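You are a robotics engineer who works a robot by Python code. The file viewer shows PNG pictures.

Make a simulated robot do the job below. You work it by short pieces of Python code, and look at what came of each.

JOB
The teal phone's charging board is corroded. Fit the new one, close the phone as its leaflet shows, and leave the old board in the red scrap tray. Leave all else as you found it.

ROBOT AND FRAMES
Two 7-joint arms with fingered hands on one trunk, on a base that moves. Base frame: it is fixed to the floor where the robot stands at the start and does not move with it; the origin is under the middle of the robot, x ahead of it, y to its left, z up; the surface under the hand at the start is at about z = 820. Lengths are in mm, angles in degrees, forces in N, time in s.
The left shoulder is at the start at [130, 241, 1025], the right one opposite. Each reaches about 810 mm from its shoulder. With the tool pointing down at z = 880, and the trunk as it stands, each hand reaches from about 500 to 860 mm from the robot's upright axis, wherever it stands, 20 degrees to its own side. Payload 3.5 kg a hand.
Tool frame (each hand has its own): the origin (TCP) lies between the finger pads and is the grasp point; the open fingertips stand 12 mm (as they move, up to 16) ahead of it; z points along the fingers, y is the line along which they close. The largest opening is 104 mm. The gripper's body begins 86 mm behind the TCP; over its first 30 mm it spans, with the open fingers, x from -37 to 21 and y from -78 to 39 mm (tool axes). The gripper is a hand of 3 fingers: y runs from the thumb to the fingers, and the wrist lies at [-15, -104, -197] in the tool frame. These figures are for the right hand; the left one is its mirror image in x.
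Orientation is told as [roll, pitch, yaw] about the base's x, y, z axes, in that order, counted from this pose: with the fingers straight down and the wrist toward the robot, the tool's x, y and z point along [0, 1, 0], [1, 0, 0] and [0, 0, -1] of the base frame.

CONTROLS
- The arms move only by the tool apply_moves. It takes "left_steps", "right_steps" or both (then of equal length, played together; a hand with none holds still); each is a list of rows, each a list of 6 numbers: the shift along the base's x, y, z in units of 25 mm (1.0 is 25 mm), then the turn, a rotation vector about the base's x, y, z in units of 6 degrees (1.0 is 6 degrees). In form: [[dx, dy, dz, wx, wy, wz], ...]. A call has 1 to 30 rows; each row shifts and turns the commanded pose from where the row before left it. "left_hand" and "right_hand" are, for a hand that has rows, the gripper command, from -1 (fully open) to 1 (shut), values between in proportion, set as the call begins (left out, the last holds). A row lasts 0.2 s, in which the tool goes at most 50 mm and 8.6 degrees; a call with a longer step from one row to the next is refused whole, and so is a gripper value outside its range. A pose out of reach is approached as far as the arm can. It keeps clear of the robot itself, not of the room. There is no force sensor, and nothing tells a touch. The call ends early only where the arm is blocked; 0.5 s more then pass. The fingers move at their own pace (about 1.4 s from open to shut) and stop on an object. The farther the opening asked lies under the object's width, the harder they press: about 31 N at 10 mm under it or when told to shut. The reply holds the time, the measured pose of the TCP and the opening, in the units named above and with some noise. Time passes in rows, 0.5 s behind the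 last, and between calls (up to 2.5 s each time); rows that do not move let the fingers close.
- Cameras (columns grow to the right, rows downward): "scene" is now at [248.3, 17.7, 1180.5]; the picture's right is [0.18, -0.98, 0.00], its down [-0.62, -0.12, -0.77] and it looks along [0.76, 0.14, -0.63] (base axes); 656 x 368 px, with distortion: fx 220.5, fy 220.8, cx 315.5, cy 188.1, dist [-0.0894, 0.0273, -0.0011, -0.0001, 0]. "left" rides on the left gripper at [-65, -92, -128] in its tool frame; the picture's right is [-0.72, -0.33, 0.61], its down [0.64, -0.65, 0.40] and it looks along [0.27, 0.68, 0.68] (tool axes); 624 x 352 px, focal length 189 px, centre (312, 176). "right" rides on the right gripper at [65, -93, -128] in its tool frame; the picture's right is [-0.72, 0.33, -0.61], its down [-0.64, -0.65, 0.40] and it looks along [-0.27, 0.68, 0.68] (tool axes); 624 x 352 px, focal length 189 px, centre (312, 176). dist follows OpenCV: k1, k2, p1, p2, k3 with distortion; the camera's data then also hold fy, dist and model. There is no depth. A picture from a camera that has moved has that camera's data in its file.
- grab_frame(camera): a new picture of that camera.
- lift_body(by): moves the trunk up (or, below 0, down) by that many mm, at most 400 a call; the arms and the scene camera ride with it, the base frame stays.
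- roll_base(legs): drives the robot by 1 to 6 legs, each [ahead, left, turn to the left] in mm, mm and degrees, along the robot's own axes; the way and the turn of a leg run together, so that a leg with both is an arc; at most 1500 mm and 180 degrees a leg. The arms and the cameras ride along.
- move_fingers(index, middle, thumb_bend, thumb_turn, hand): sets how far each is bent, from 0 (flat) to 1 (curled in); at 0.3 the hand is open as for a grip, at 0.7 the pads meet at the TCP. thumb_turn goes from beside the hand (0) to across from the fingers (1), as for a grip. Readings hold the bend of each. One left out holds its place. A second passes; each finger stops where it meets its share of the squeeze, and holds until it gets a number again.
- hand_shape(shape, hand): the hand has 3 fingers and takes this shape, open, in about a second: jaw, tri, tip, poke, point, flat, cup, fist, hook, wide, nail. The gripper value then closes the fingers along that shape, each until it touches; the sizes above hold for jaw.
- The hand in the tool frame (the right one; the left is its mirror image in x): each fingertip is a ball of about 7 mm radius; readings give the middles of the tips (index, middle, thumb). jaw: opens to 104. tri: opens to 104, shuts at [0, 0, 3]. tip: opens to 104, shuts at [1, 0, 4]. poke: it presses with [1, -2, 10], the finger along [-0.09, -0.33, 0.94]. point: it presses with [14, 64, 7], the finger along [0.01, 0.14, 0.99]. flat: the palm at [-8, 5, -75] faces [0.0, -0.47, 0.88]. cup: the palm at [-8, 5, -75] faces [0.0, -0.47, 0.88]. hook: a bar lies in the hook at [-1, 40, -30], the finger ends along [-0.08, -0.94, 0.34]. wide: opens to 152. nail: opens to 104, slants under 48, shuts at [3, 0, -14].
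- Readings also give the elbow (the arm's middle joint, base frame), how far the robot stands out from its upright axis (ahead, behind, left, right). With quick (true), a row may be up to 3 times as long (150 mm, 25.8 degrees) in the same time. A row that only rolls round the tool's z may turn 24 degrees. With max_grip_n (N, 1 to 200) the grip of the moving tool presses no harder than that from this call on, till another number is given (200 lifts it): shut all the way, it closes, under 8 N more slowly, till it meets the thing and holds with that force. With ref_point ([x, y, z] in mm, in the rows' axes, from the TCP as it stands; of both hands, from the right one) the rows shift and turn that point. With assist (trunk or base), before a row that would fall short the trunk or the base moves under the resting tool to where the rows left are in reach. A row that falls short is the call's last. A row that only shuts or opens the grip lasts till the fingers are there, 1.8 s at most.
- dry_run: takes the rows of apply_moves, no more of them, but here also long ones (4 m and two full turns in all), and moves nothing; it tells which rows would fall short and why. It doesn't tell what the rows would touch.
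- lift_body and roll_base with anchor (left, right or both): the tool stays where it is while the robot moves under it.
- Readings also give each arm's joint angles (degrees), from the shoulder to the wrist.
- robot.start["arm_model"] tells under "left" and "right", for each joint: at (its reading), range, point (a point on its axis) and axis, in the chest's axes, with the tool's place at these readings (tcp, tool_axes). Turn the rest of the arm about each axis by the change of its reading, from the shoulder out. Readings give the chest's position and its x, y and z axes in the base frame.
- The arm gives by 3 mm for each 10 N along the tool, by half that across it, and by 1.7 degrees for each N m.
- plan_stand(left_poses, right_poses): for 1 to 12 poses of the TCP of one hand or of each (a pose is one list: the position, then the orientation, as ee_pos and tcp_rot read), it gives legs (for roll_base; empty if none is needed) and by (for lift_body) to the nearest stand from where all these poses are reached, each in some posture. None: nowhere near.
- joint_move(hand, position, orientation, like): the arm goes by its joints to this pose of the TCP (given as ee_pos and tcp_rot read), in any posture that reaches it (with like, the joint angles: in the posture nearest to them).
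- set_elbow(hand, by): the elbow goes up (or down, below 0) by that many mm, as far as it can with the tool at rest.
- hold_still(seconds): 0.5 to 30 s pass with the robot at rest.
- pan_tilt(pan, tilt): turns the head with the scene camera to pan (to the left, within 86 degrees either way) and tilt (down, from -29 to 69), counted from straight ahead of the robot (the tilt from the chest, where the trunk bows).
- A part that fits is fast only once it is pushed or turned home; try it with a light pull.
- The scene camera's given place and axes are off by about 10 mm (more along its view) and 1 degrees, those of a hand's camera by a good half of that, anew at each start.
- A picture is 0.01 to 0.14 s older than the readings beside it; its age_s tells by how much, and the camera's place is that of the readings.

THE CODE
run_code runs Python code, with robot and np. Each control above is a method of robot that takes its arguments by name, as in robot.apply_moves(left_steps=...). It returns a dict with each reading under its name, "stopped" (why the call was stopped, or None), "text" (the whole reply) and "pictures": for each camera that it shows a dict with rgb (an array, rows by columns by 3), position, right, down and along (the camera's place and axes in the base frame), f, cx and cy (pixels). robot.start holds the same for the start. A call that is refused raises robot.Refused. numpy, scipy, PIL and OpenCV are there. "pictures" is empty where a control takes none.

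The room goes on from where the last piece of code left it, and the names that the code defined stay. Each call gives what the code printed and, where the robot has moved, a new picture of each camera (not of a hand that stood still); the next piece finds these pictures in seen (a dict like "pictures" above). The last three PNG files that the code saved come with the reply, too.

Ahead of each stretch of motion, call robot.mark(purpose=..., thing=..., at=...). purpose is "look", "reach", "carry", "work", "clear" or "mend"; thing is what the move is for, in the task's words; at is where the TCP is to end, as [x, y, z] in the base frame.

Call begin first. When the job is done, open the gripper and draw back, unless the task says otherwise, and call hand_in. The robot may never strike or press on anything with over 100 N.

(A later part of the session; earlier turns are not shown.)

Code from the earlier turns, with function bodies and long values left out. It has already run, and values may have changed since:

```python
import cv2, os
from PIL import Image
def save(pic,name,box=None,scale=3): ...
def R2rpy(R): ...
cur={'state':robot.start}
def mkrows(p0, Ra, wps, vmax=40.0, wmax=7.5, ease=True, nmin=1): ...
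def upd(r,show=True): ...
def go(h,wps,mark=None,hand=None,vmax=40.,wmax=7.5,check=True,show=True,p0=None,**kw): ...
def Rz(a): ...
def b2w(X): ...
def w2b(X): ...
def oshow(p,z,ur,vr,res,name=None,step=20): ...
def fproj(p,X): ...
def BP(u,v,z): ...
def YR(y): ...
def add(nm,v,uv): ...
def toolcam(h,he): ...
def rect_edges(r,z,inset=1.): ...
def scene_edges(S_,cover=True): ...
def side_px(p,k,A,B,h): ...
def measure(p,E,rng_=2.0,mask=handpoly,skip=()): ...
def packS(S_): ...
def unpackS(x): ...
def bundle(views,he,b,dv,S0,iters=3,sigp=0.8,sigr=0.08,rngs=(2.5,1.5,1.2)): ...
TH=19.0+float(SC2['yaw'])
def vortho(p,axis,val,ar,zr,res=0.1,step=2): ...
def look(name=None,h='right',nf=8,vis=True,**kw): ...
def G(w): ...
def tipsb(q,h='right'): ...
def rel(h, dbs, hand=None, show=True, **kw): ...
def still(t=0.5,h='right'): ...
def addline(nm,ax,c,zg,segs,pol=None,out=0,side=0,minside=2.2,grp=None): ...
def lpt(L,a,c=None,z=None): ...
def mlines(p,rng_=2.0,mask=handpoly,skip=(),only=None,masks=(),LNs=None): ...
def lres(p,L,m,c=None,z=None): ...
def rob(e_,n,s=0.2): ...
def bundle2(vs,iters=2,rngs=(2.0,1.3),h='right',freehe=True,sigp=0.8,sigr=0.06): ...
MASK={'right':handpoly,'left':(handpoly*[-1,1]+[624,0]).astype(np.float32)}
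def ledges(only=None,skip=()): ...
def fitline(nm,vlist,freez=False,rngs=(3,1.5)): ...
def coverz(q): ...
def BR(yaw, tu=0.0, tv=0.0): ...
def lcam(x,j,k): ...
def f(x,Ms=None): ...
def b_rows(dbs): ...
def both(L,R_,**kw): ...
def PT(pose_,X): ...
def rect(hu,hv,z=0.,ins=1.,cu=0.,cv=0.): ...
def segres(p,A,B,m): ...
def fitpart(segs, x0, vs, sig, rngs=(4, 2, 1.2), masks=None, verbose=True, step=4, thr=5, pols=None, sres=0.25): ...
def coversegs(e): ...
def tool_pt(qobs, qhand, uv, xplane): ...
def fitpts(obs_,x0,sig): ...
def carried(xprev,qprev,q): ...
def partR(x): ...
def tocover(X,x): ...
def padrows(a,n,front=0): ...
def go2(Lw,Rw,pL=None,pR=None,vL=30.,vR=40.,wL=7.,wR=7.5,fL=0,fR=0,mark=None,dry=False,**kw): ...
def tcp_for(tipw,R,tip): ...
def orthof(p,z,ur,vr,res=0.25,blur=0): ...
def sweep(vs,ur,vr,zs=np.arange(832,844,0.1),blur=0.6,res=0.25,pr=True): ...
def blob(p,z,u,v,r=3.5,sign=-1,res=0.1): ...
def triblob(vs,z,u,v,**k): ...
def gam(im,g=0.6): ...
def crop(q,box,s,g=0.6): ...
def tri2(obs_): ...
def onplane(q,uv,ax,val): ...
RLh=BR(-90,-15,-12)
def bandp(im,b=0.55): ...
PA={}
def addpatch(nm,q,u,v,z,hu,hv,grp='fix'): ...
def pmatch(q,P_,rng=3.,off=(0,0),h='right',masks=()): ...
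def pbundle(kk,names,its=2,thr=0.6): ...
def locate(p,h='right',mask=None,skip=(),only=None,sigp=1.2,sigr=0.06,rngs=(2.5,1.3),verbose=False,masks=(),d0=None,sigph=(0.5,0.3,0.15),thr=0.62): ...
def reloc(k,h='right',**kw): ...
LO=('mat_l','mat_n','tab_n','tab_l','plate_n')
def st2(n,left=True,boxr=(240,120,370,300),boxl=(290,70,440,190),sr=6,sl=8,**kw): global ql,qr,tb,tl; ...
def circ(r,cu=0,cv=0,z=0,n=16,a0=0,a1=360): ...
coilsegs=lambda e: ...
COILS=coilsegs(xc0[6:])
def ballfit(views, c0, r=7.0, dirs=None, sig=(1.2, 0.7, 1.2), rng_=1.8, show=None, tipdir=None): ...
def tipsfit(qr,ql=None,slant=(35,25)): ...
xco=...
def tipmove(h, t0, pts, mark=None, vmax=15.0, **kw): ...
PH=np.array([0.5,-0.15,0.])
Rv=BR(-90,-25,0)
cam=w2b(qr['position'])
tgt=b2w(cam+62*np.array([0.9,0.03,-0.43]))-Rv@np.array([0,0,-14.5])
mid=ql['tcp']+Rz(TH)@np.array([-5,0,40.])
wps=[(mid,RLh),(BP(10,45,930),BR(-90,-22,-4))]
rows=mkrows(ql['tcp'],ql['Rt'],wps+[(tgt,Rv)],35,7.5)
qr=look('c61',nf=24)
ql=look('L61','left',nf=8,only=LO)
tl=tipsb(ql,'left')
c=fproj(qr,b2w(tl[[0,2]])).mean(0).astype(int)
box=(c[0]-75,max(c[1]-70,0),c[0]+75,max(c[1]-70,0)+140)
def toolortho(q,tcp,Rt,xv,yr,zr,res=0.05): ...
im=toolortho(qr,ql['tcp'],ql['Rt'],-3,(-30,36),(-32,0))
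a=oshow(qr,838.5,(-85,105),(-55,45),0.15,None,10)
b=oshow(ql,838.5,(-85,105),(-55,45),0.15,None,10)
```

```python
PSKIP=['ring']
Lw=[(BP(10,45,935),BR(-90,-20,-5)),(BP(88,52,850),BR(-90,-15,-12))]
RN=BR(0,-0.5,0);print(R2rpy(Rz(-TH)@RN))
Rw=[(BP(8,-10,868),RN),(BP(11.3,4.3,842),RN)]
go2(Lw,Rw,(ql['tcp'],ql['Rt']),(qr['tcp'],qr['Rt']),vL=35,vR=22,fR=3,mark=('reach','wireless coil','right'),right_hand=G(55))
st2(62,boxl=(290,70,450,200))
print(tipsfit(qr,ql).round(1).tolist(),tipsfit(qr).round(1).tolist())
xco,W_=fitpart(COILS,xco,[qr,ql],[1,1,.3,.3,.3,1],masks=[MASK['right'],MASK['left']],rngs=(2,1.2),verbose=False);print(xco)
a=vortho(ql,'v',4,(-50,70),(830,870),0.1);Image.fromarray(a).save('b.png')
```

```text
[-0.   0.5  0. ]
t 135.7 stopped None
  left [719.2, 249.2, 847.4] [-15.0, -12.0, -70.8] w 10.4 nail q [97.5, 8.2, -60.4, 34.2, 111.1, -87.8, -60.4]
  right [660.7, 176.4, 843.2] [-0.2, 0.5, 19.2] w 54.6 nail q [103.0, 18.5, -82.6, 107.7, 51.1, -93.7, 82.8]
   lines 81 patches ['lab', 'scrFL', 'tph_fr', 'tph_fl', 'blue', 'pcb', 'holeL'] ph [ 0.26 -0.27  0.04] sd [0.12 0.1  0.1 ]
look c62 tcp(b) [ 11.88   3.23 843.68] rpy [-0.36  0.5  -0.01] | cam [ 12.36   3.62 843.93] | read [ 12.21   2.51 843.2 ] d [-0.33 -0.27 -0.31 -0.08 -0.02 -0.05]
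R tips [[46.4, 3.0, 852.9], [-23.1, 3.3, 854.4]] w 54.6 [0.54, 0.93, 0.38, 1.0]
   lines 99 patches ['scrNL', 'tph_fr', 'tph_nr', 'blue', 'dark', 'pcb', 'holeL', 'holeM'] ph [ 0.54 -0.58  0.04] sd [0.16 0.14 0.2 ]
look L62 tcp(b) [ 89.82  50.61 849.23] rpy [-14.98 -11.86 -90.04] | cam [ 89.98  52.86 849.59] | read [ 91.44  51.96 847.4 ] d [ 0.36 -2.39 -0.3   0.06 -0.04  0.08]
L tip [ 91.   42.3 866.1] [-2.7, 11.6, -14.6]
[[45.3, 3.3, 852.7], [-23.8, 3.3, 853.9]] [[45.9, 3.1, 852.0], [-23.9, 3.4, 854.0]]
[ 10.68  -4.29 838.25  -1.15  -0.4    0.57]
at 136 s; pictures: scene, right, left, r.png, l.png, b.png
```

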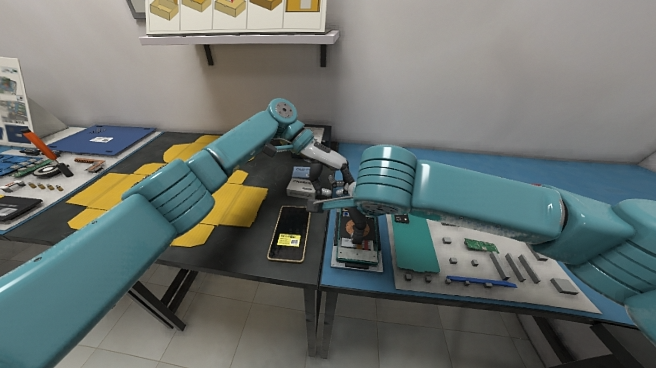

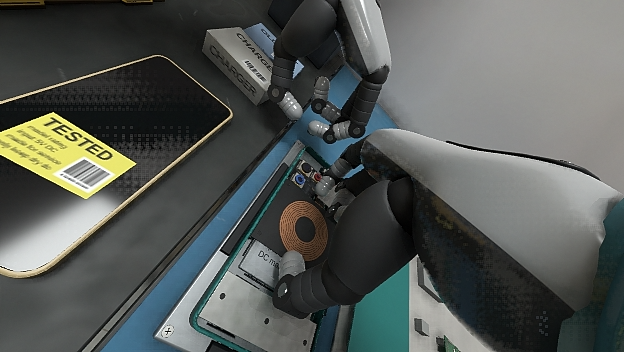

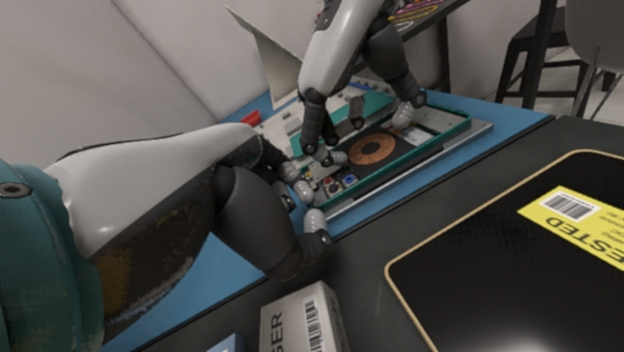

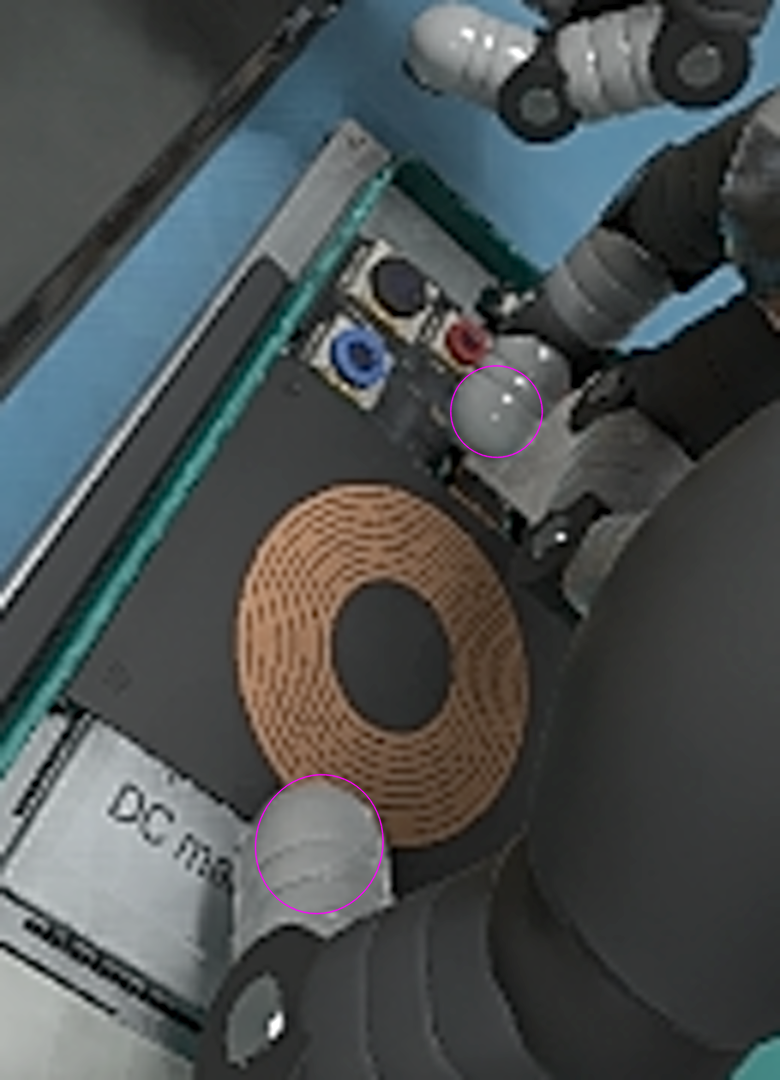

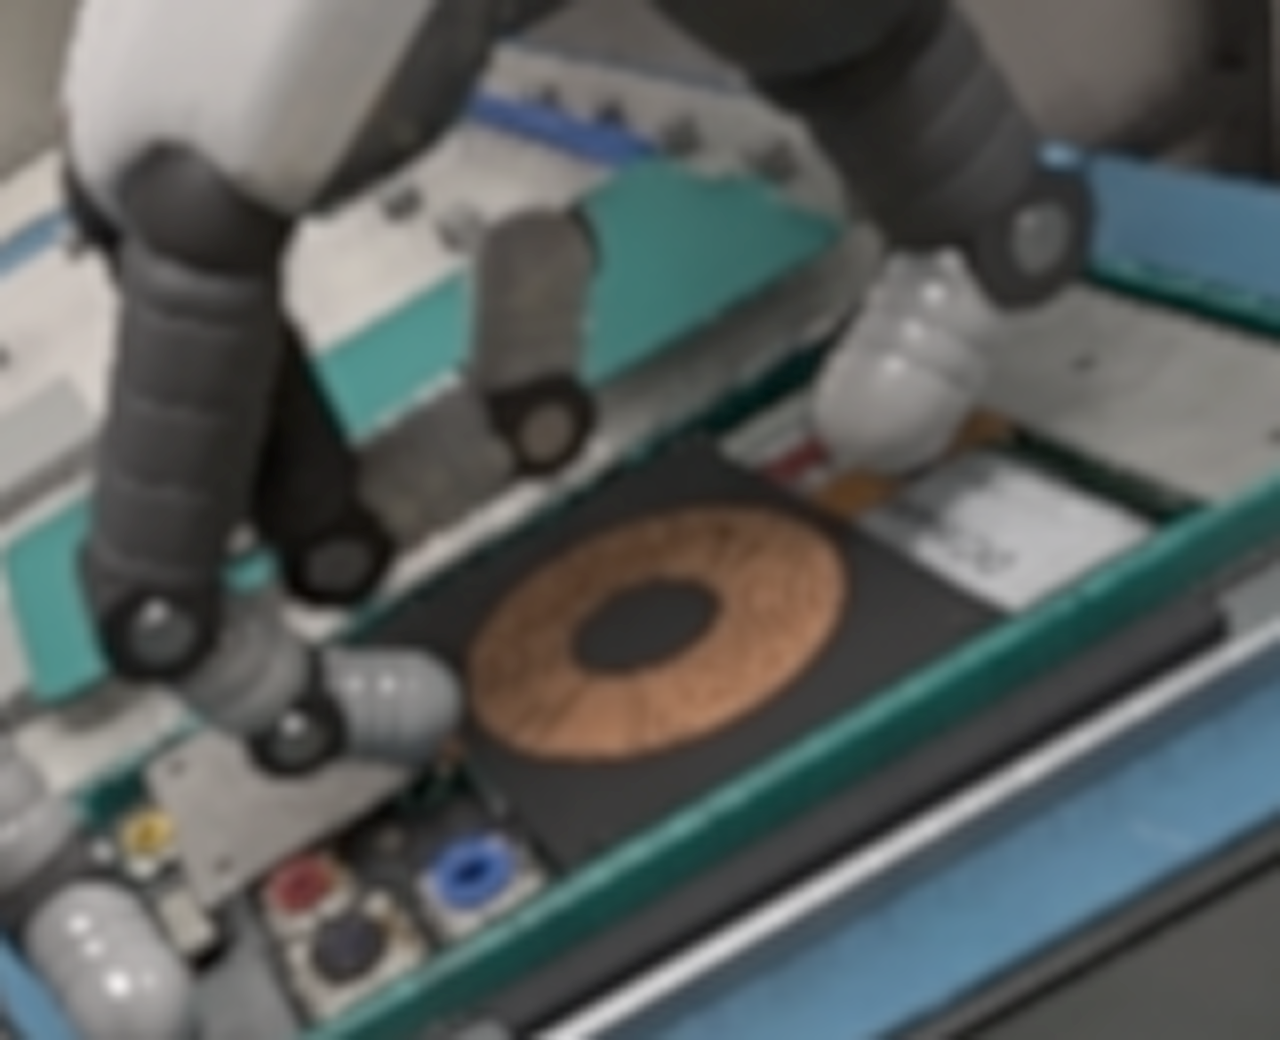

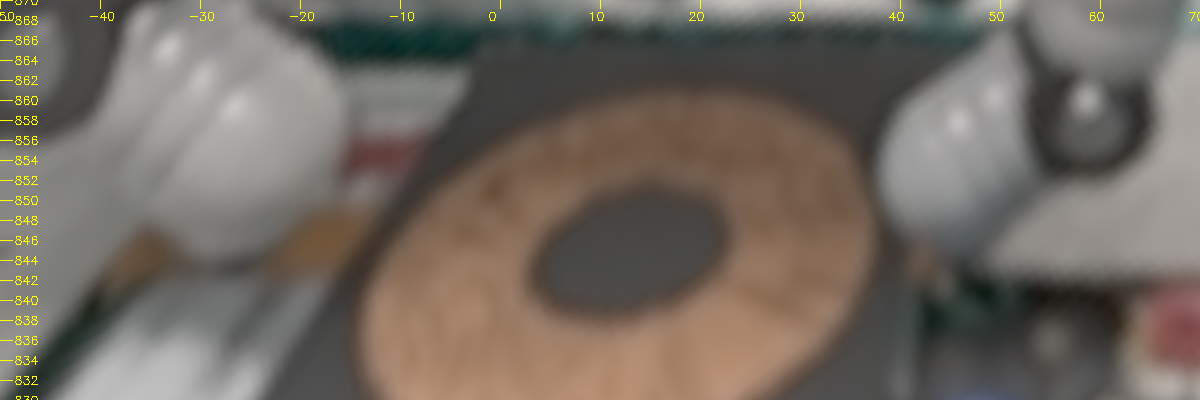

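```python
rel('right',[(0,0.5,-1.5),(0,0.3,-2),(0,0,-2),(0,0,-1)],hand=G(53.3))
st2(63,boxl=(290,70,450,200))
print(tipsfit(qr,ql).round(1).tolist(),tipsfit(qr).round(1).tolist())
a=vortho(ql,'v',4,(-50,70),(830,870),0.1);Image.fromarray(a).save('b.png')
```

```text
t 136.7 stop None [ 12.77   4.12 836.6 ] [-0.2, 0.5, 19.2] w 54.0 [[-0.2, 34.1, -10.1], [-8.1, -3.0, -47.9], [-0.1, -35.3, -11.2]]
   lines 83 patches ['lab', 'scrFL', 'tph_fr', 'tph_fl', 'blue', 'holeL'] ph [ 0.3  -0.41  0.04] sd [0.12 0.1  0.09]
look c63 tcp(b) [ 12.09   3.41 837.39] rpy [-0.37  0.56 -0.01] | cam [ 10.59   3.08 837.21] | read [ 12.77   4.12 836.6 ] d [ 1.22  0.92  0.08 -0.03 -0.05 -0.03]
R tips [[46.3, 3.3, 847.2], [-23.1, 3.4, 848.9]] w 54.0 [0.55, 0.93, 0.38, 1.0]
   lines 94 patches ['scrNL', 'tph_fr', 'tph_nr', 'blue', 'dark', 'holeL', 'holeM'] ph [ 0.5  -0.59  0.01] sd [0.16 0.14 0.2 ]
look L63 tcp(b) [ 89.88  50.69 849.14] rpy [-14.99 -11.86 -90.02] | cam [ 90.03  52.96 849.58] | read [ 91.38  52.08 847.4 ] d [ 0.36 -2.4  -0.39  0.06 -0.05  0.09]
L tip [ 91.   42.4 866. ] [-2.7, 11.6, -14.6]
[[44.6, 3.3, 847.3], [-22.6, 3.4, 848.7]] [[45.1, 3.1, 846.6], [-22.7, 3.5, 848.9]]
at 137 s; pictures: scene, right, r.png, l.png, b.png
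```

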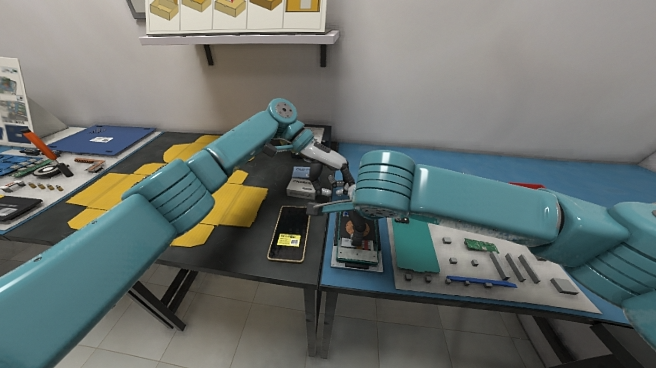

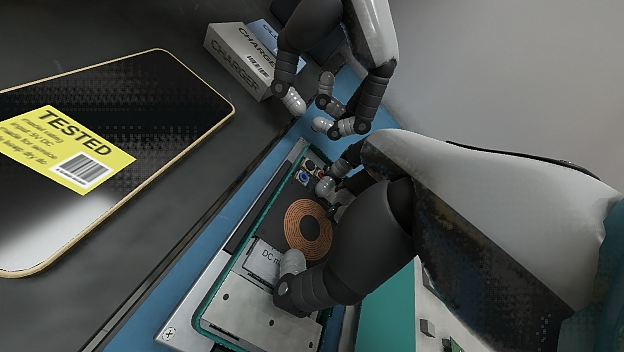

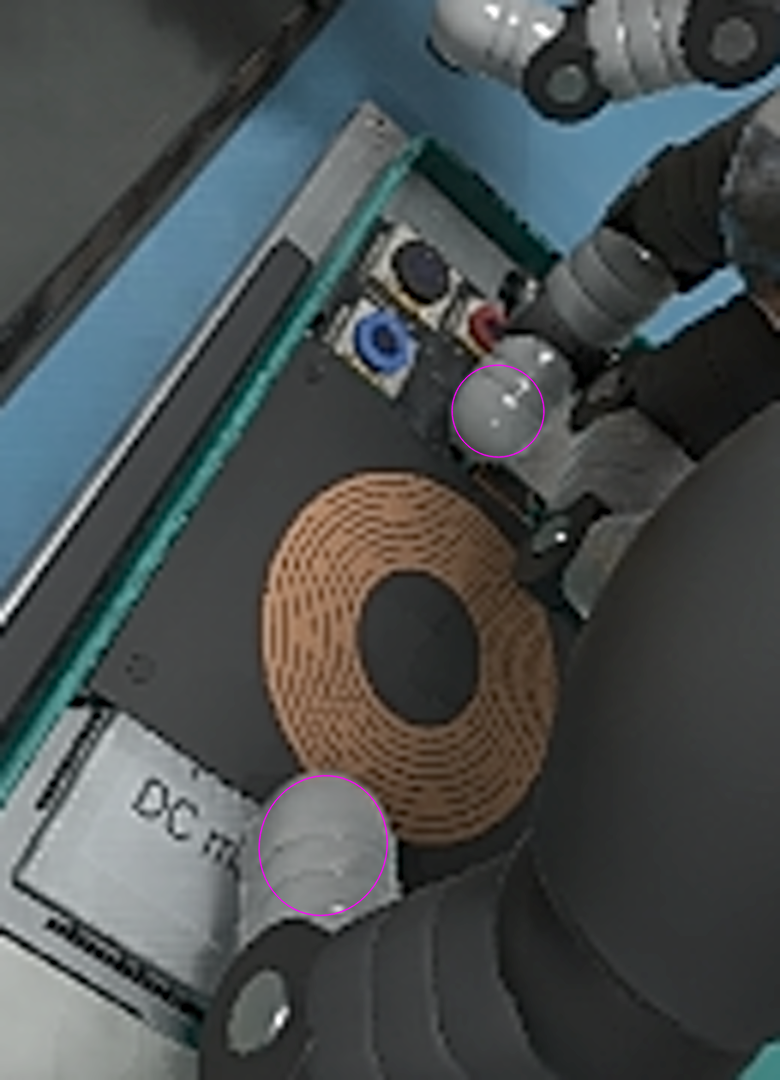

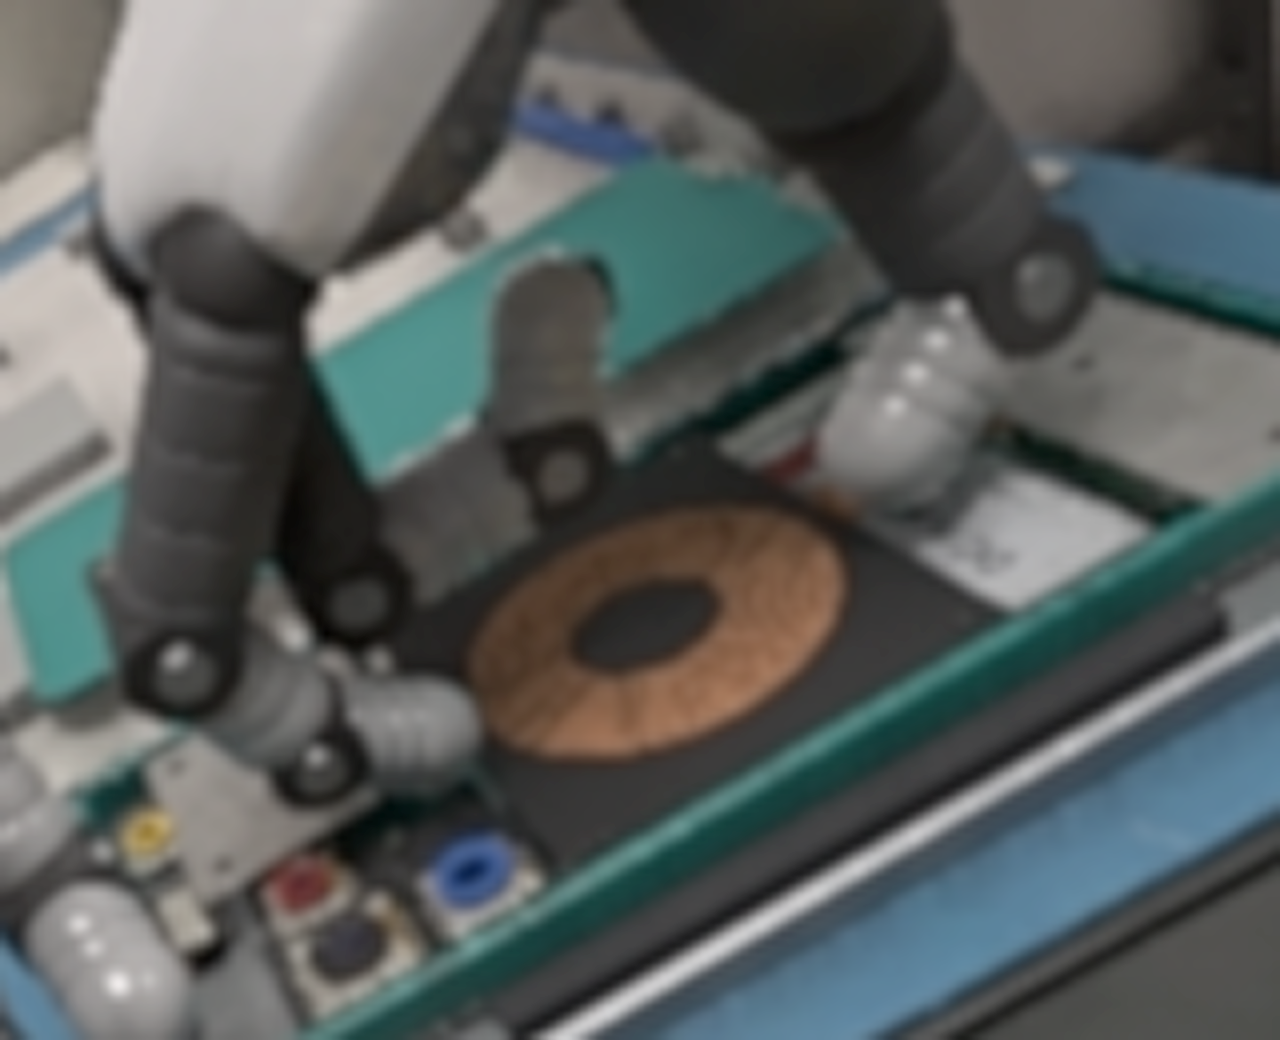

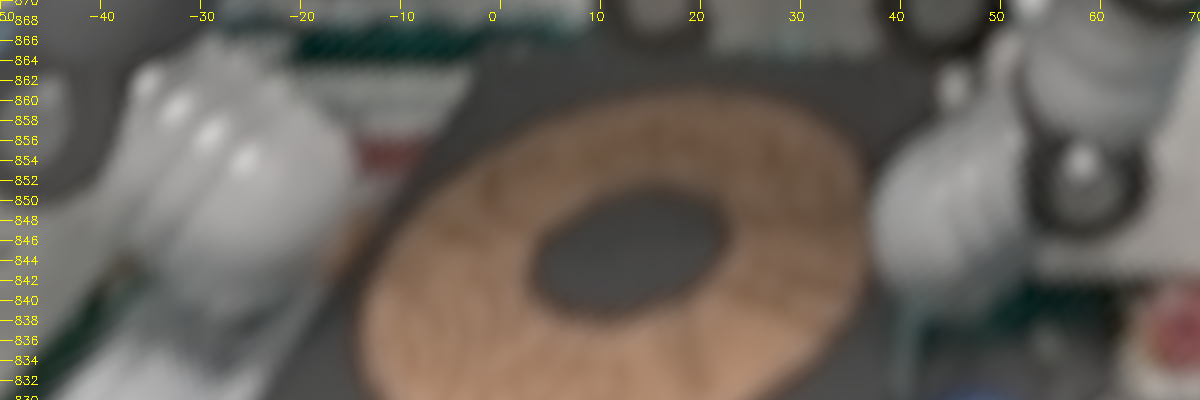

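```python
rel('right',[(-0.3,0.3,-2),(0,0,-2),(0,0,-1.5)])
def coilst(n):
    global xco
    st2(n,boxl=(290,70,450,200))
    print('balls',tipsfit(qr,ql).round(1).tolist(),tipsfit(qr).round(1).tolist())
    xco,W_=fitpart(COILS,xco,[qr,ql],[1.5,1,1.5,1.5,1.5,1],masks=[MASK['right'],MASK['left']],rngs=(3,2,1.2),verbose=False);print('coil',xco)
    a=vortho(ql,'v',4,(-50,70),(830,870),0.1);Image.fromarray(a).save('b.png')
coilst(64)
robot.mark(purpose='work',thing='wireless coil',at=[float(a) for a in BP(11.8,3.7,834)])
rel('right',[(0,0,0),(0,0,0)],hand=G(47),max_grip_n=12)
coilst(65)
```

```text
t 137.6 stop None [ 11.81   5.3  833.6 ] [-0.1, 0.6, 19.2] w 53.4 [[-0.2, 34.1, -10.1], [-8.1, -3.0, -47.9], [-0.1, -35.3, -11.2]]
   lines 80 patches ['lab', 'scrFL', 'tph_fr', 'tph_fl', 'holeL'] ph [ 0.34 -0.57  0.03] sd [0.12 0.12 0.09]
look c64 tcp(b) [ 11.79   4.16 833.87] rpy [-0.31  0.68  0.01] | cam [ 10.87   4.96 833.9 ] | read [ 11.81   5.3  833.6 ] d [ 1.09 -0.41 -0.07 -0.04 -0.02  0.02]
R tips [[46.0, 4.0, 843.6], [-23.4, 4.1, 845.5]] w 53.4 [0.55, 0.93, 0.38, 1.0]
   lines 92 patches ['scrNL', 'tph_fr', 'tph_nr', 'blue', 'red', 'dark', 'holeL'] ph [ 0.45 -0.46 -0.03] sd [0.16 0.14 0.21]
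look L64 tcp(b) [ 90.36  50.93 849.25] rpy [-15.02 -11.86 -90.07] | cam [ 90.77  51.87 847.78] | read [ 90.22  52.38 848.  ] d [-0.31 -1.23  1.52  0.06 -0.05  0.08]
L tip [ 91.5  42.6 866.1] [-2.7, 11.6, -14.6]
balls [[44.5, 4.2, 844.0], [-22.6, 4.0, 845.3]] [[45.2, 3.9, 843.3], [-22.8, 4.2, 845.7]]
coil [ 10.83  -4.46 838.04  -1.     0.33   0.71]
t 138.7 stop None [ 12.09   5.2  833.3 ] [-0.1, 0.5, 19.2] w 53.0 [[0.7, 32.1, -9.7], [-7.8, -3.2, -54.3], [-0.1, -34.5, -11.4]]
   lines 80 patches ['lab', 'scrFL', 'tph_fr', 'tph_fl', 'holeL'] ph [ 0.31 -0.55  0.03] sd [0.12 0.11 0.09]
look c65 tcp(b) [ 12.09   4.09 833.59] rpy [-0.31  0.6   0.01] | cam [ 11.13   4.98 833.6 ] | read [ 12.09   5.2  833.3 ] d [ 1.13 -0.45 -0.07 -0.04 -0.03  0.01]
R tips [[44.3, 4.9, 843.0], [-22.3, 4.0, 845.4]] w 53.0 [0.57, 0.98, 0.38, 1.0]
   lines 92 patches ['scrNL', 'tph_fr', 'tph_nr', 'blue', 'red', 'dark', 'holeL'] ph [ 0.36 -0.37 -0.04] sd [0.16 0.15 0.21]
look L65 tcp(b) [ 90.15  50.75 849.69] rpy [-15.   -11.87 -90.06] | cam [ 90.51  51.63 848.1 ] | read [ 89.93  52.17 848.3 ] d [-0.31 -1.17  1.64  0.05 -0.03  0.12]
L tip [ 91.3  42.4 866.6] [-2.7, 11.6, -14.6]
balls [[43.0, 4.4, 844.4], [-22.0, 4.0, 845.2]] [[43.5, 4.3, 843.8], [-22.1, 4.2, 845.3]]
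coil [ 10.07  -4.45 838.09  -1.04   0.12   0.26]
at 139 s; pictures: scene, right, r.png, l.png, b.png
```

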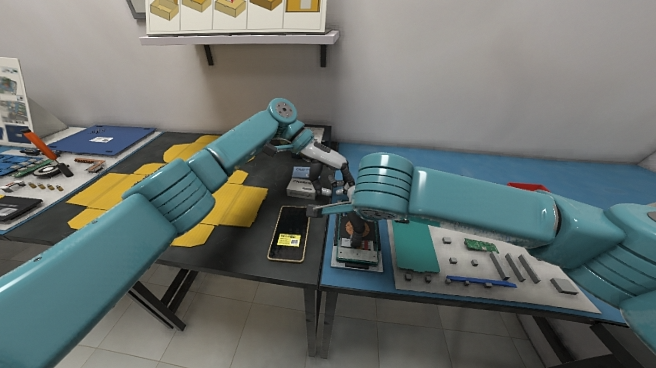

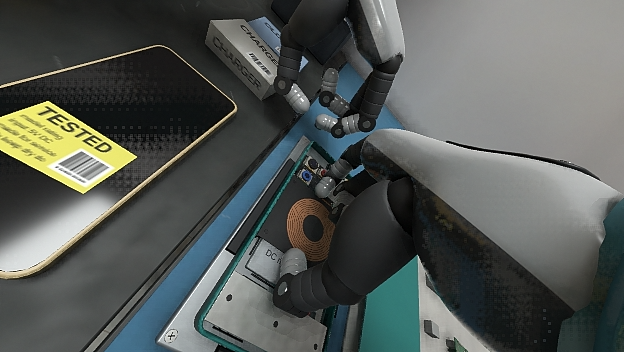

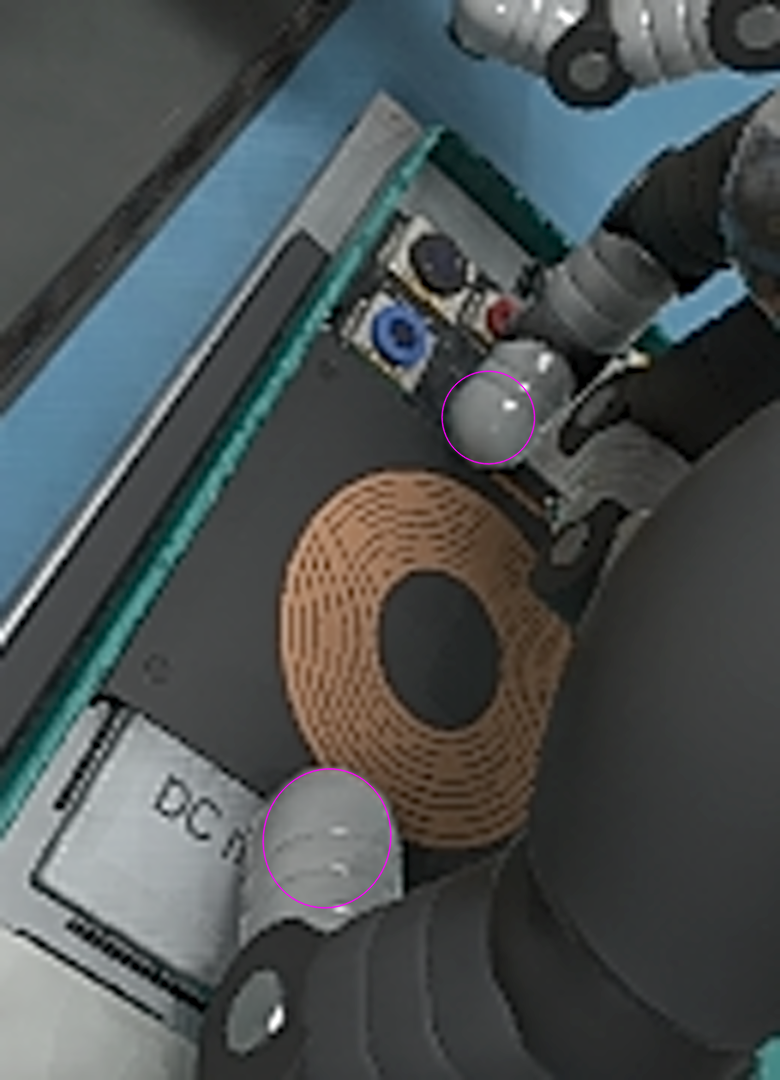

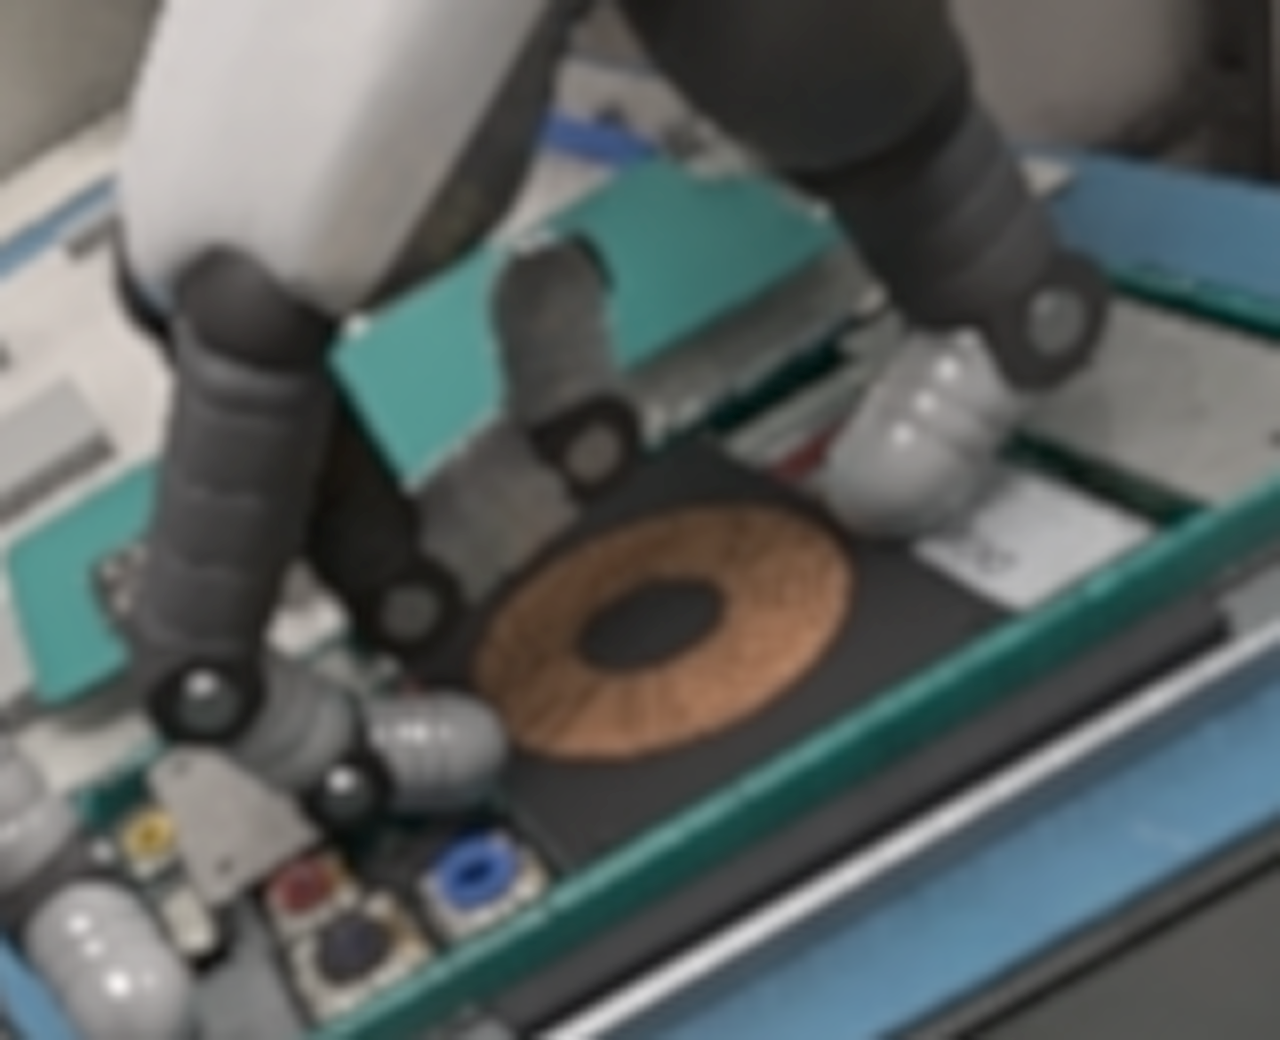

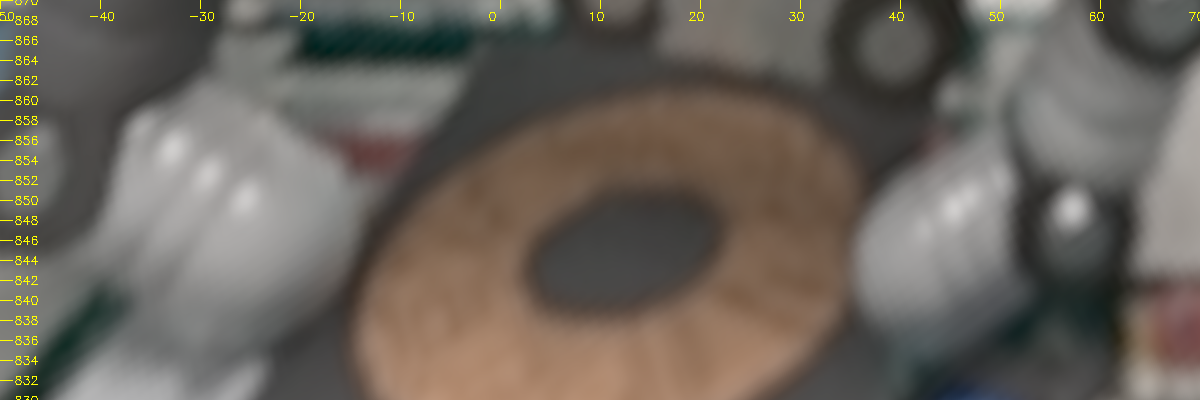

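```python
rel('right',[(0,0,0.8),(0,0,0.8),(0,0,0.9),(0,0,1.0)])
coilst(66)
```

```text
t 140.0 stop None [ 13.5    4.39 834.5 ] [-0.1, 0.6, 19.2] w 53.0 [[0.2, 31.5, -10.9], [-8.4, -1.5, -58.8], [0.8, -32.9, -10.7]]
   lines 81 patches ['lab', 'scrFL', 'tph_fr', 'tph_fl', 'holeL'] ph [ 0.25 -0.56  0.03] sd [0.12 0.09 0.09]
look c66 tcp(b) [ 12.8    3.42 835.28] rpy [-0.3   0.63  0.03] | cam [ 12.86   2.88 835.12] | read [ 13.5    4.39 834.5 ] d [-0.23  0.53  0.16 -0.   -0.   -0.02]
R tips [[44.4, 3.7, 845.8], [-20.0, 4.3, 846.3]] w 53.0 [0.58, 1.0, 0.38, 1.0]
   lines 93 patches ['scrNL', 'tph_fr', 'tph_nr', 'blue', 'red', 'dark', 'holeL'] ph [ 0.41 -0.43 -0.03] sd [0.16 0.14 0.21]
look L66 tcp(b) [ 90.3   50.83 849.56] rpy [-14.99 -11.86 -90.09] | cam [ 90.73  51.68 848.09] | read [ 90.18  52.29 848.3 ] d [-0.38 -1.15  1.52  0.06 -0.06  0.08]
L tip [ 91.5  42.5 866.4] [-2.7, 11.6, -14.6]
balls [[43.3, 3.8, 846.2], [-20.1, 4.0, 846.8]] [[43.8, 3.5, 845.8], [-20.2, 4.1, 847.0]]
coil [ 11.87  -4.62 840.18  -3.85  -0.62  -0.35]
at 140 s; pictures: scene, r.png, l.png, b.png
```

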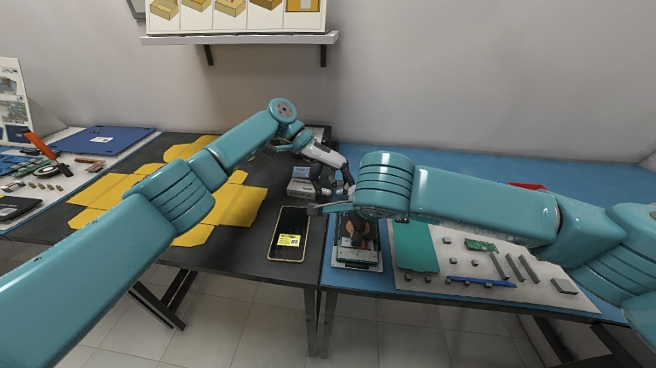

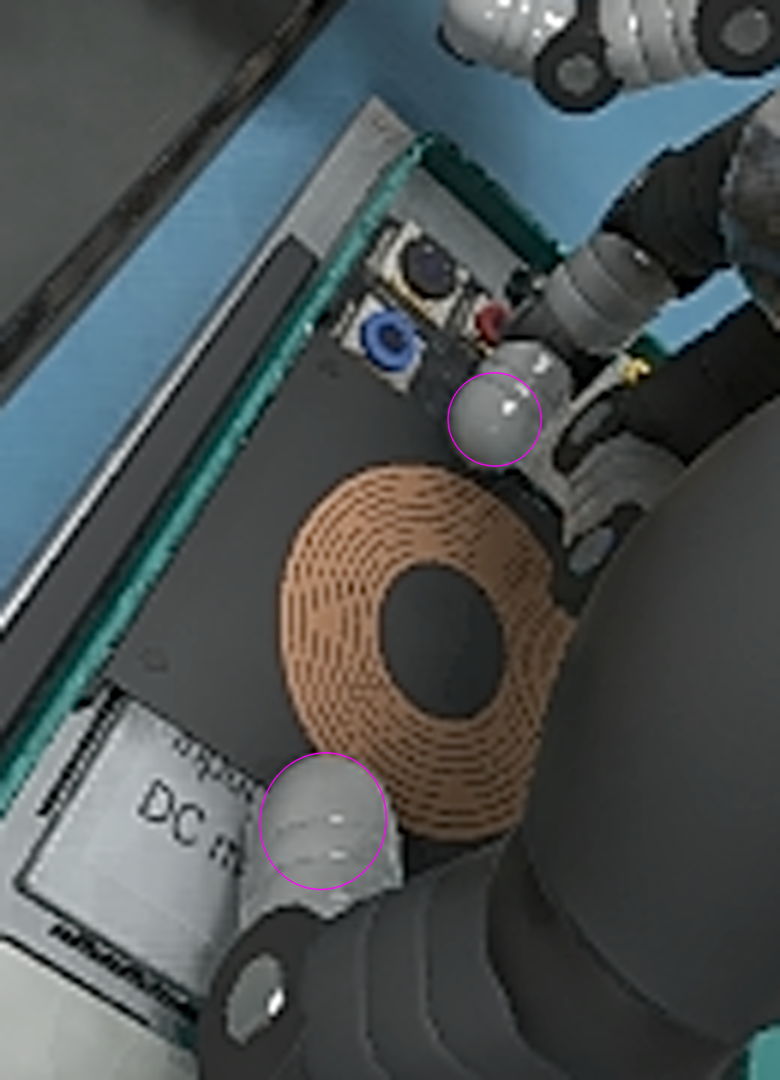

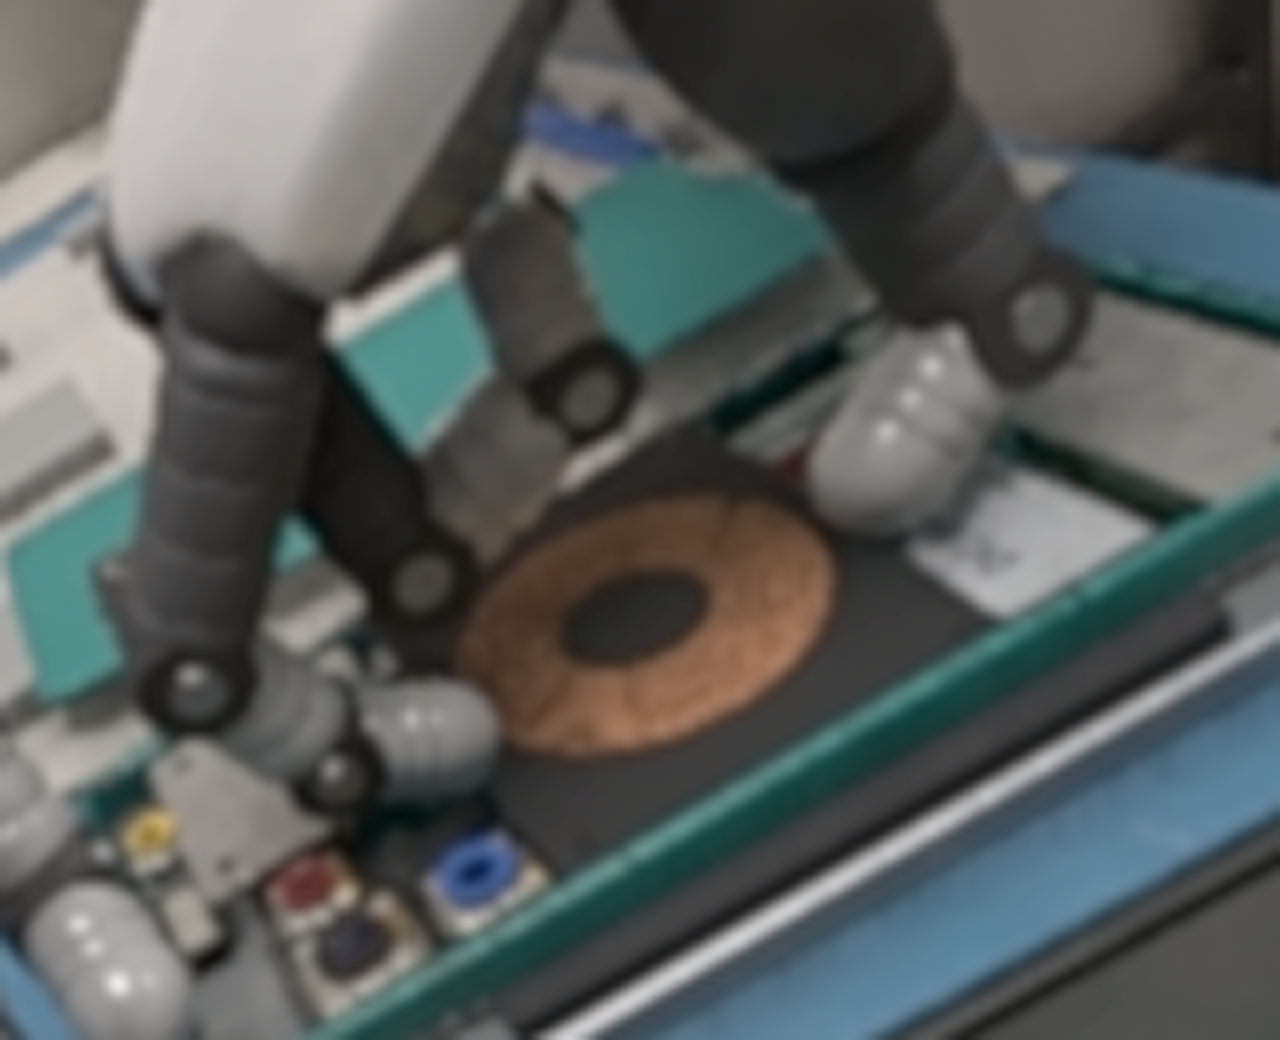

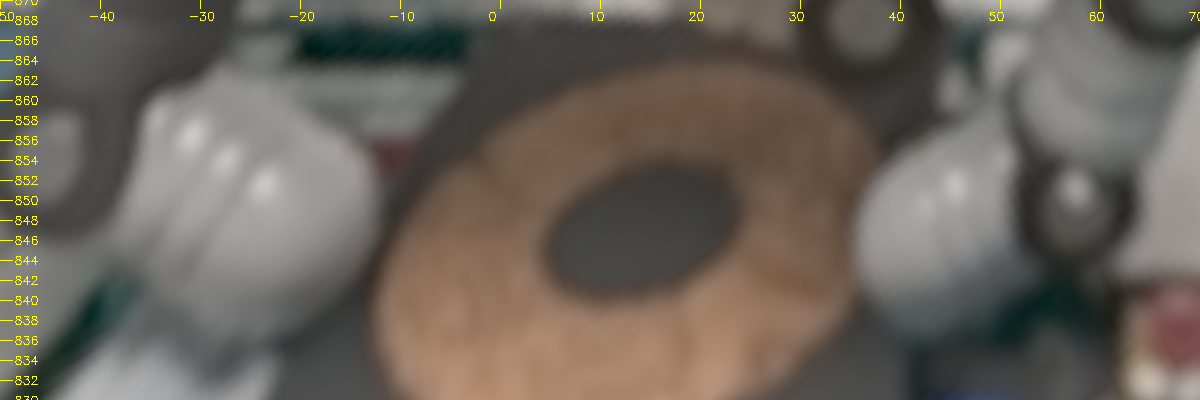

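```python
robot.mark(purpose='carry',thing='wireless coil',at=[float(a) for a in BP(12,3,848)])
xprev=xco.copy();qprev=qr
rel('right',[(-0.3,0,2),(-0.3,0,4),(0,0,4),(0,0,3)])
qr=look('c67');xco=carried(xprev,qprev,qr)
coilst(67)
```

```text
t 141.2 stop None [ 12.37   4.79 848.9 ] [-0.2, 0.5, 19.2] w 46.3 [[0.2, 29.9, -13.0], [-9.2, -3.6, -46.8], [0.7, -31.7, -13.7]]
   lines 84 patches ['lab', 'scrFL', 'tph_fr', 'tph_fl', 'dark', 'holeL'] ph [ 0.26 -0.43  0.03] sd [0.13 0.1  0.09]
look c67 tcp(b) [ 11.61   4.09 848.56] rpy [-0.38  0.55 -0.03] | cam [ 11.9    5.12 848.18] | read [ 12.37   4.79 848.9 ] d [ 0.03 -0.56  0.23 -0.14 -0.05 -0.13]
   lines 84 patches ['lab', 'scrFL', 'tph_fr', 'tph_fl', 'dark', 'holeL'] ph [ 0.26 -0.42  0.03] sd [0.13 0.1  0.09]
look c67 tcp(b) [ 11.61   4.09 848.56] rpy [-0.38  0.55 -0.03] | cam [ 11.9    5.12 848.18] | read [ 12.37   4.79 848.9 ] d [ 0.02 -0.55  0.22 -0.14 -0.05 -0.13]
R tips [[41.6, 4.4, 861.3], [-20.0, 4.9, 862.6]] w 46.3 [0.61, 0.93, 0.39, 1.0]
   lines 97 patches ['scrNL', 'tph_fr', 'tph_nr', 'red', 'dark', 'holeL', 'holeM'] ph [ 0.59 -0.5  -0.03] sd [0.16 0.14 0.21]
look L67 tcp(b) [ 90.4   50.83 849.46] rpy [-14.99 -11.86 -90.09] | cam [ 90.77  51.77 847.99] | read [ 90.18  52.29 848.3 ] d [-0.26 -1.21  1.53  0.06 -0.05  0.07]
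L tip [ 91.6  42.5 866.3] [-2.7, 11.6, -14.6]
balls [[42.3, 4.8, 860.9], [-19.1, 4.8, 862.8]] [[42.4, 4.8, 860.7], [-19.3, 4.9, 862.9]]
coil [ 10.81  -1.   852.64   0.52   2.54  -0.23]
at 141 s; pictures: scene, right, r.png, l.png, b.png
```

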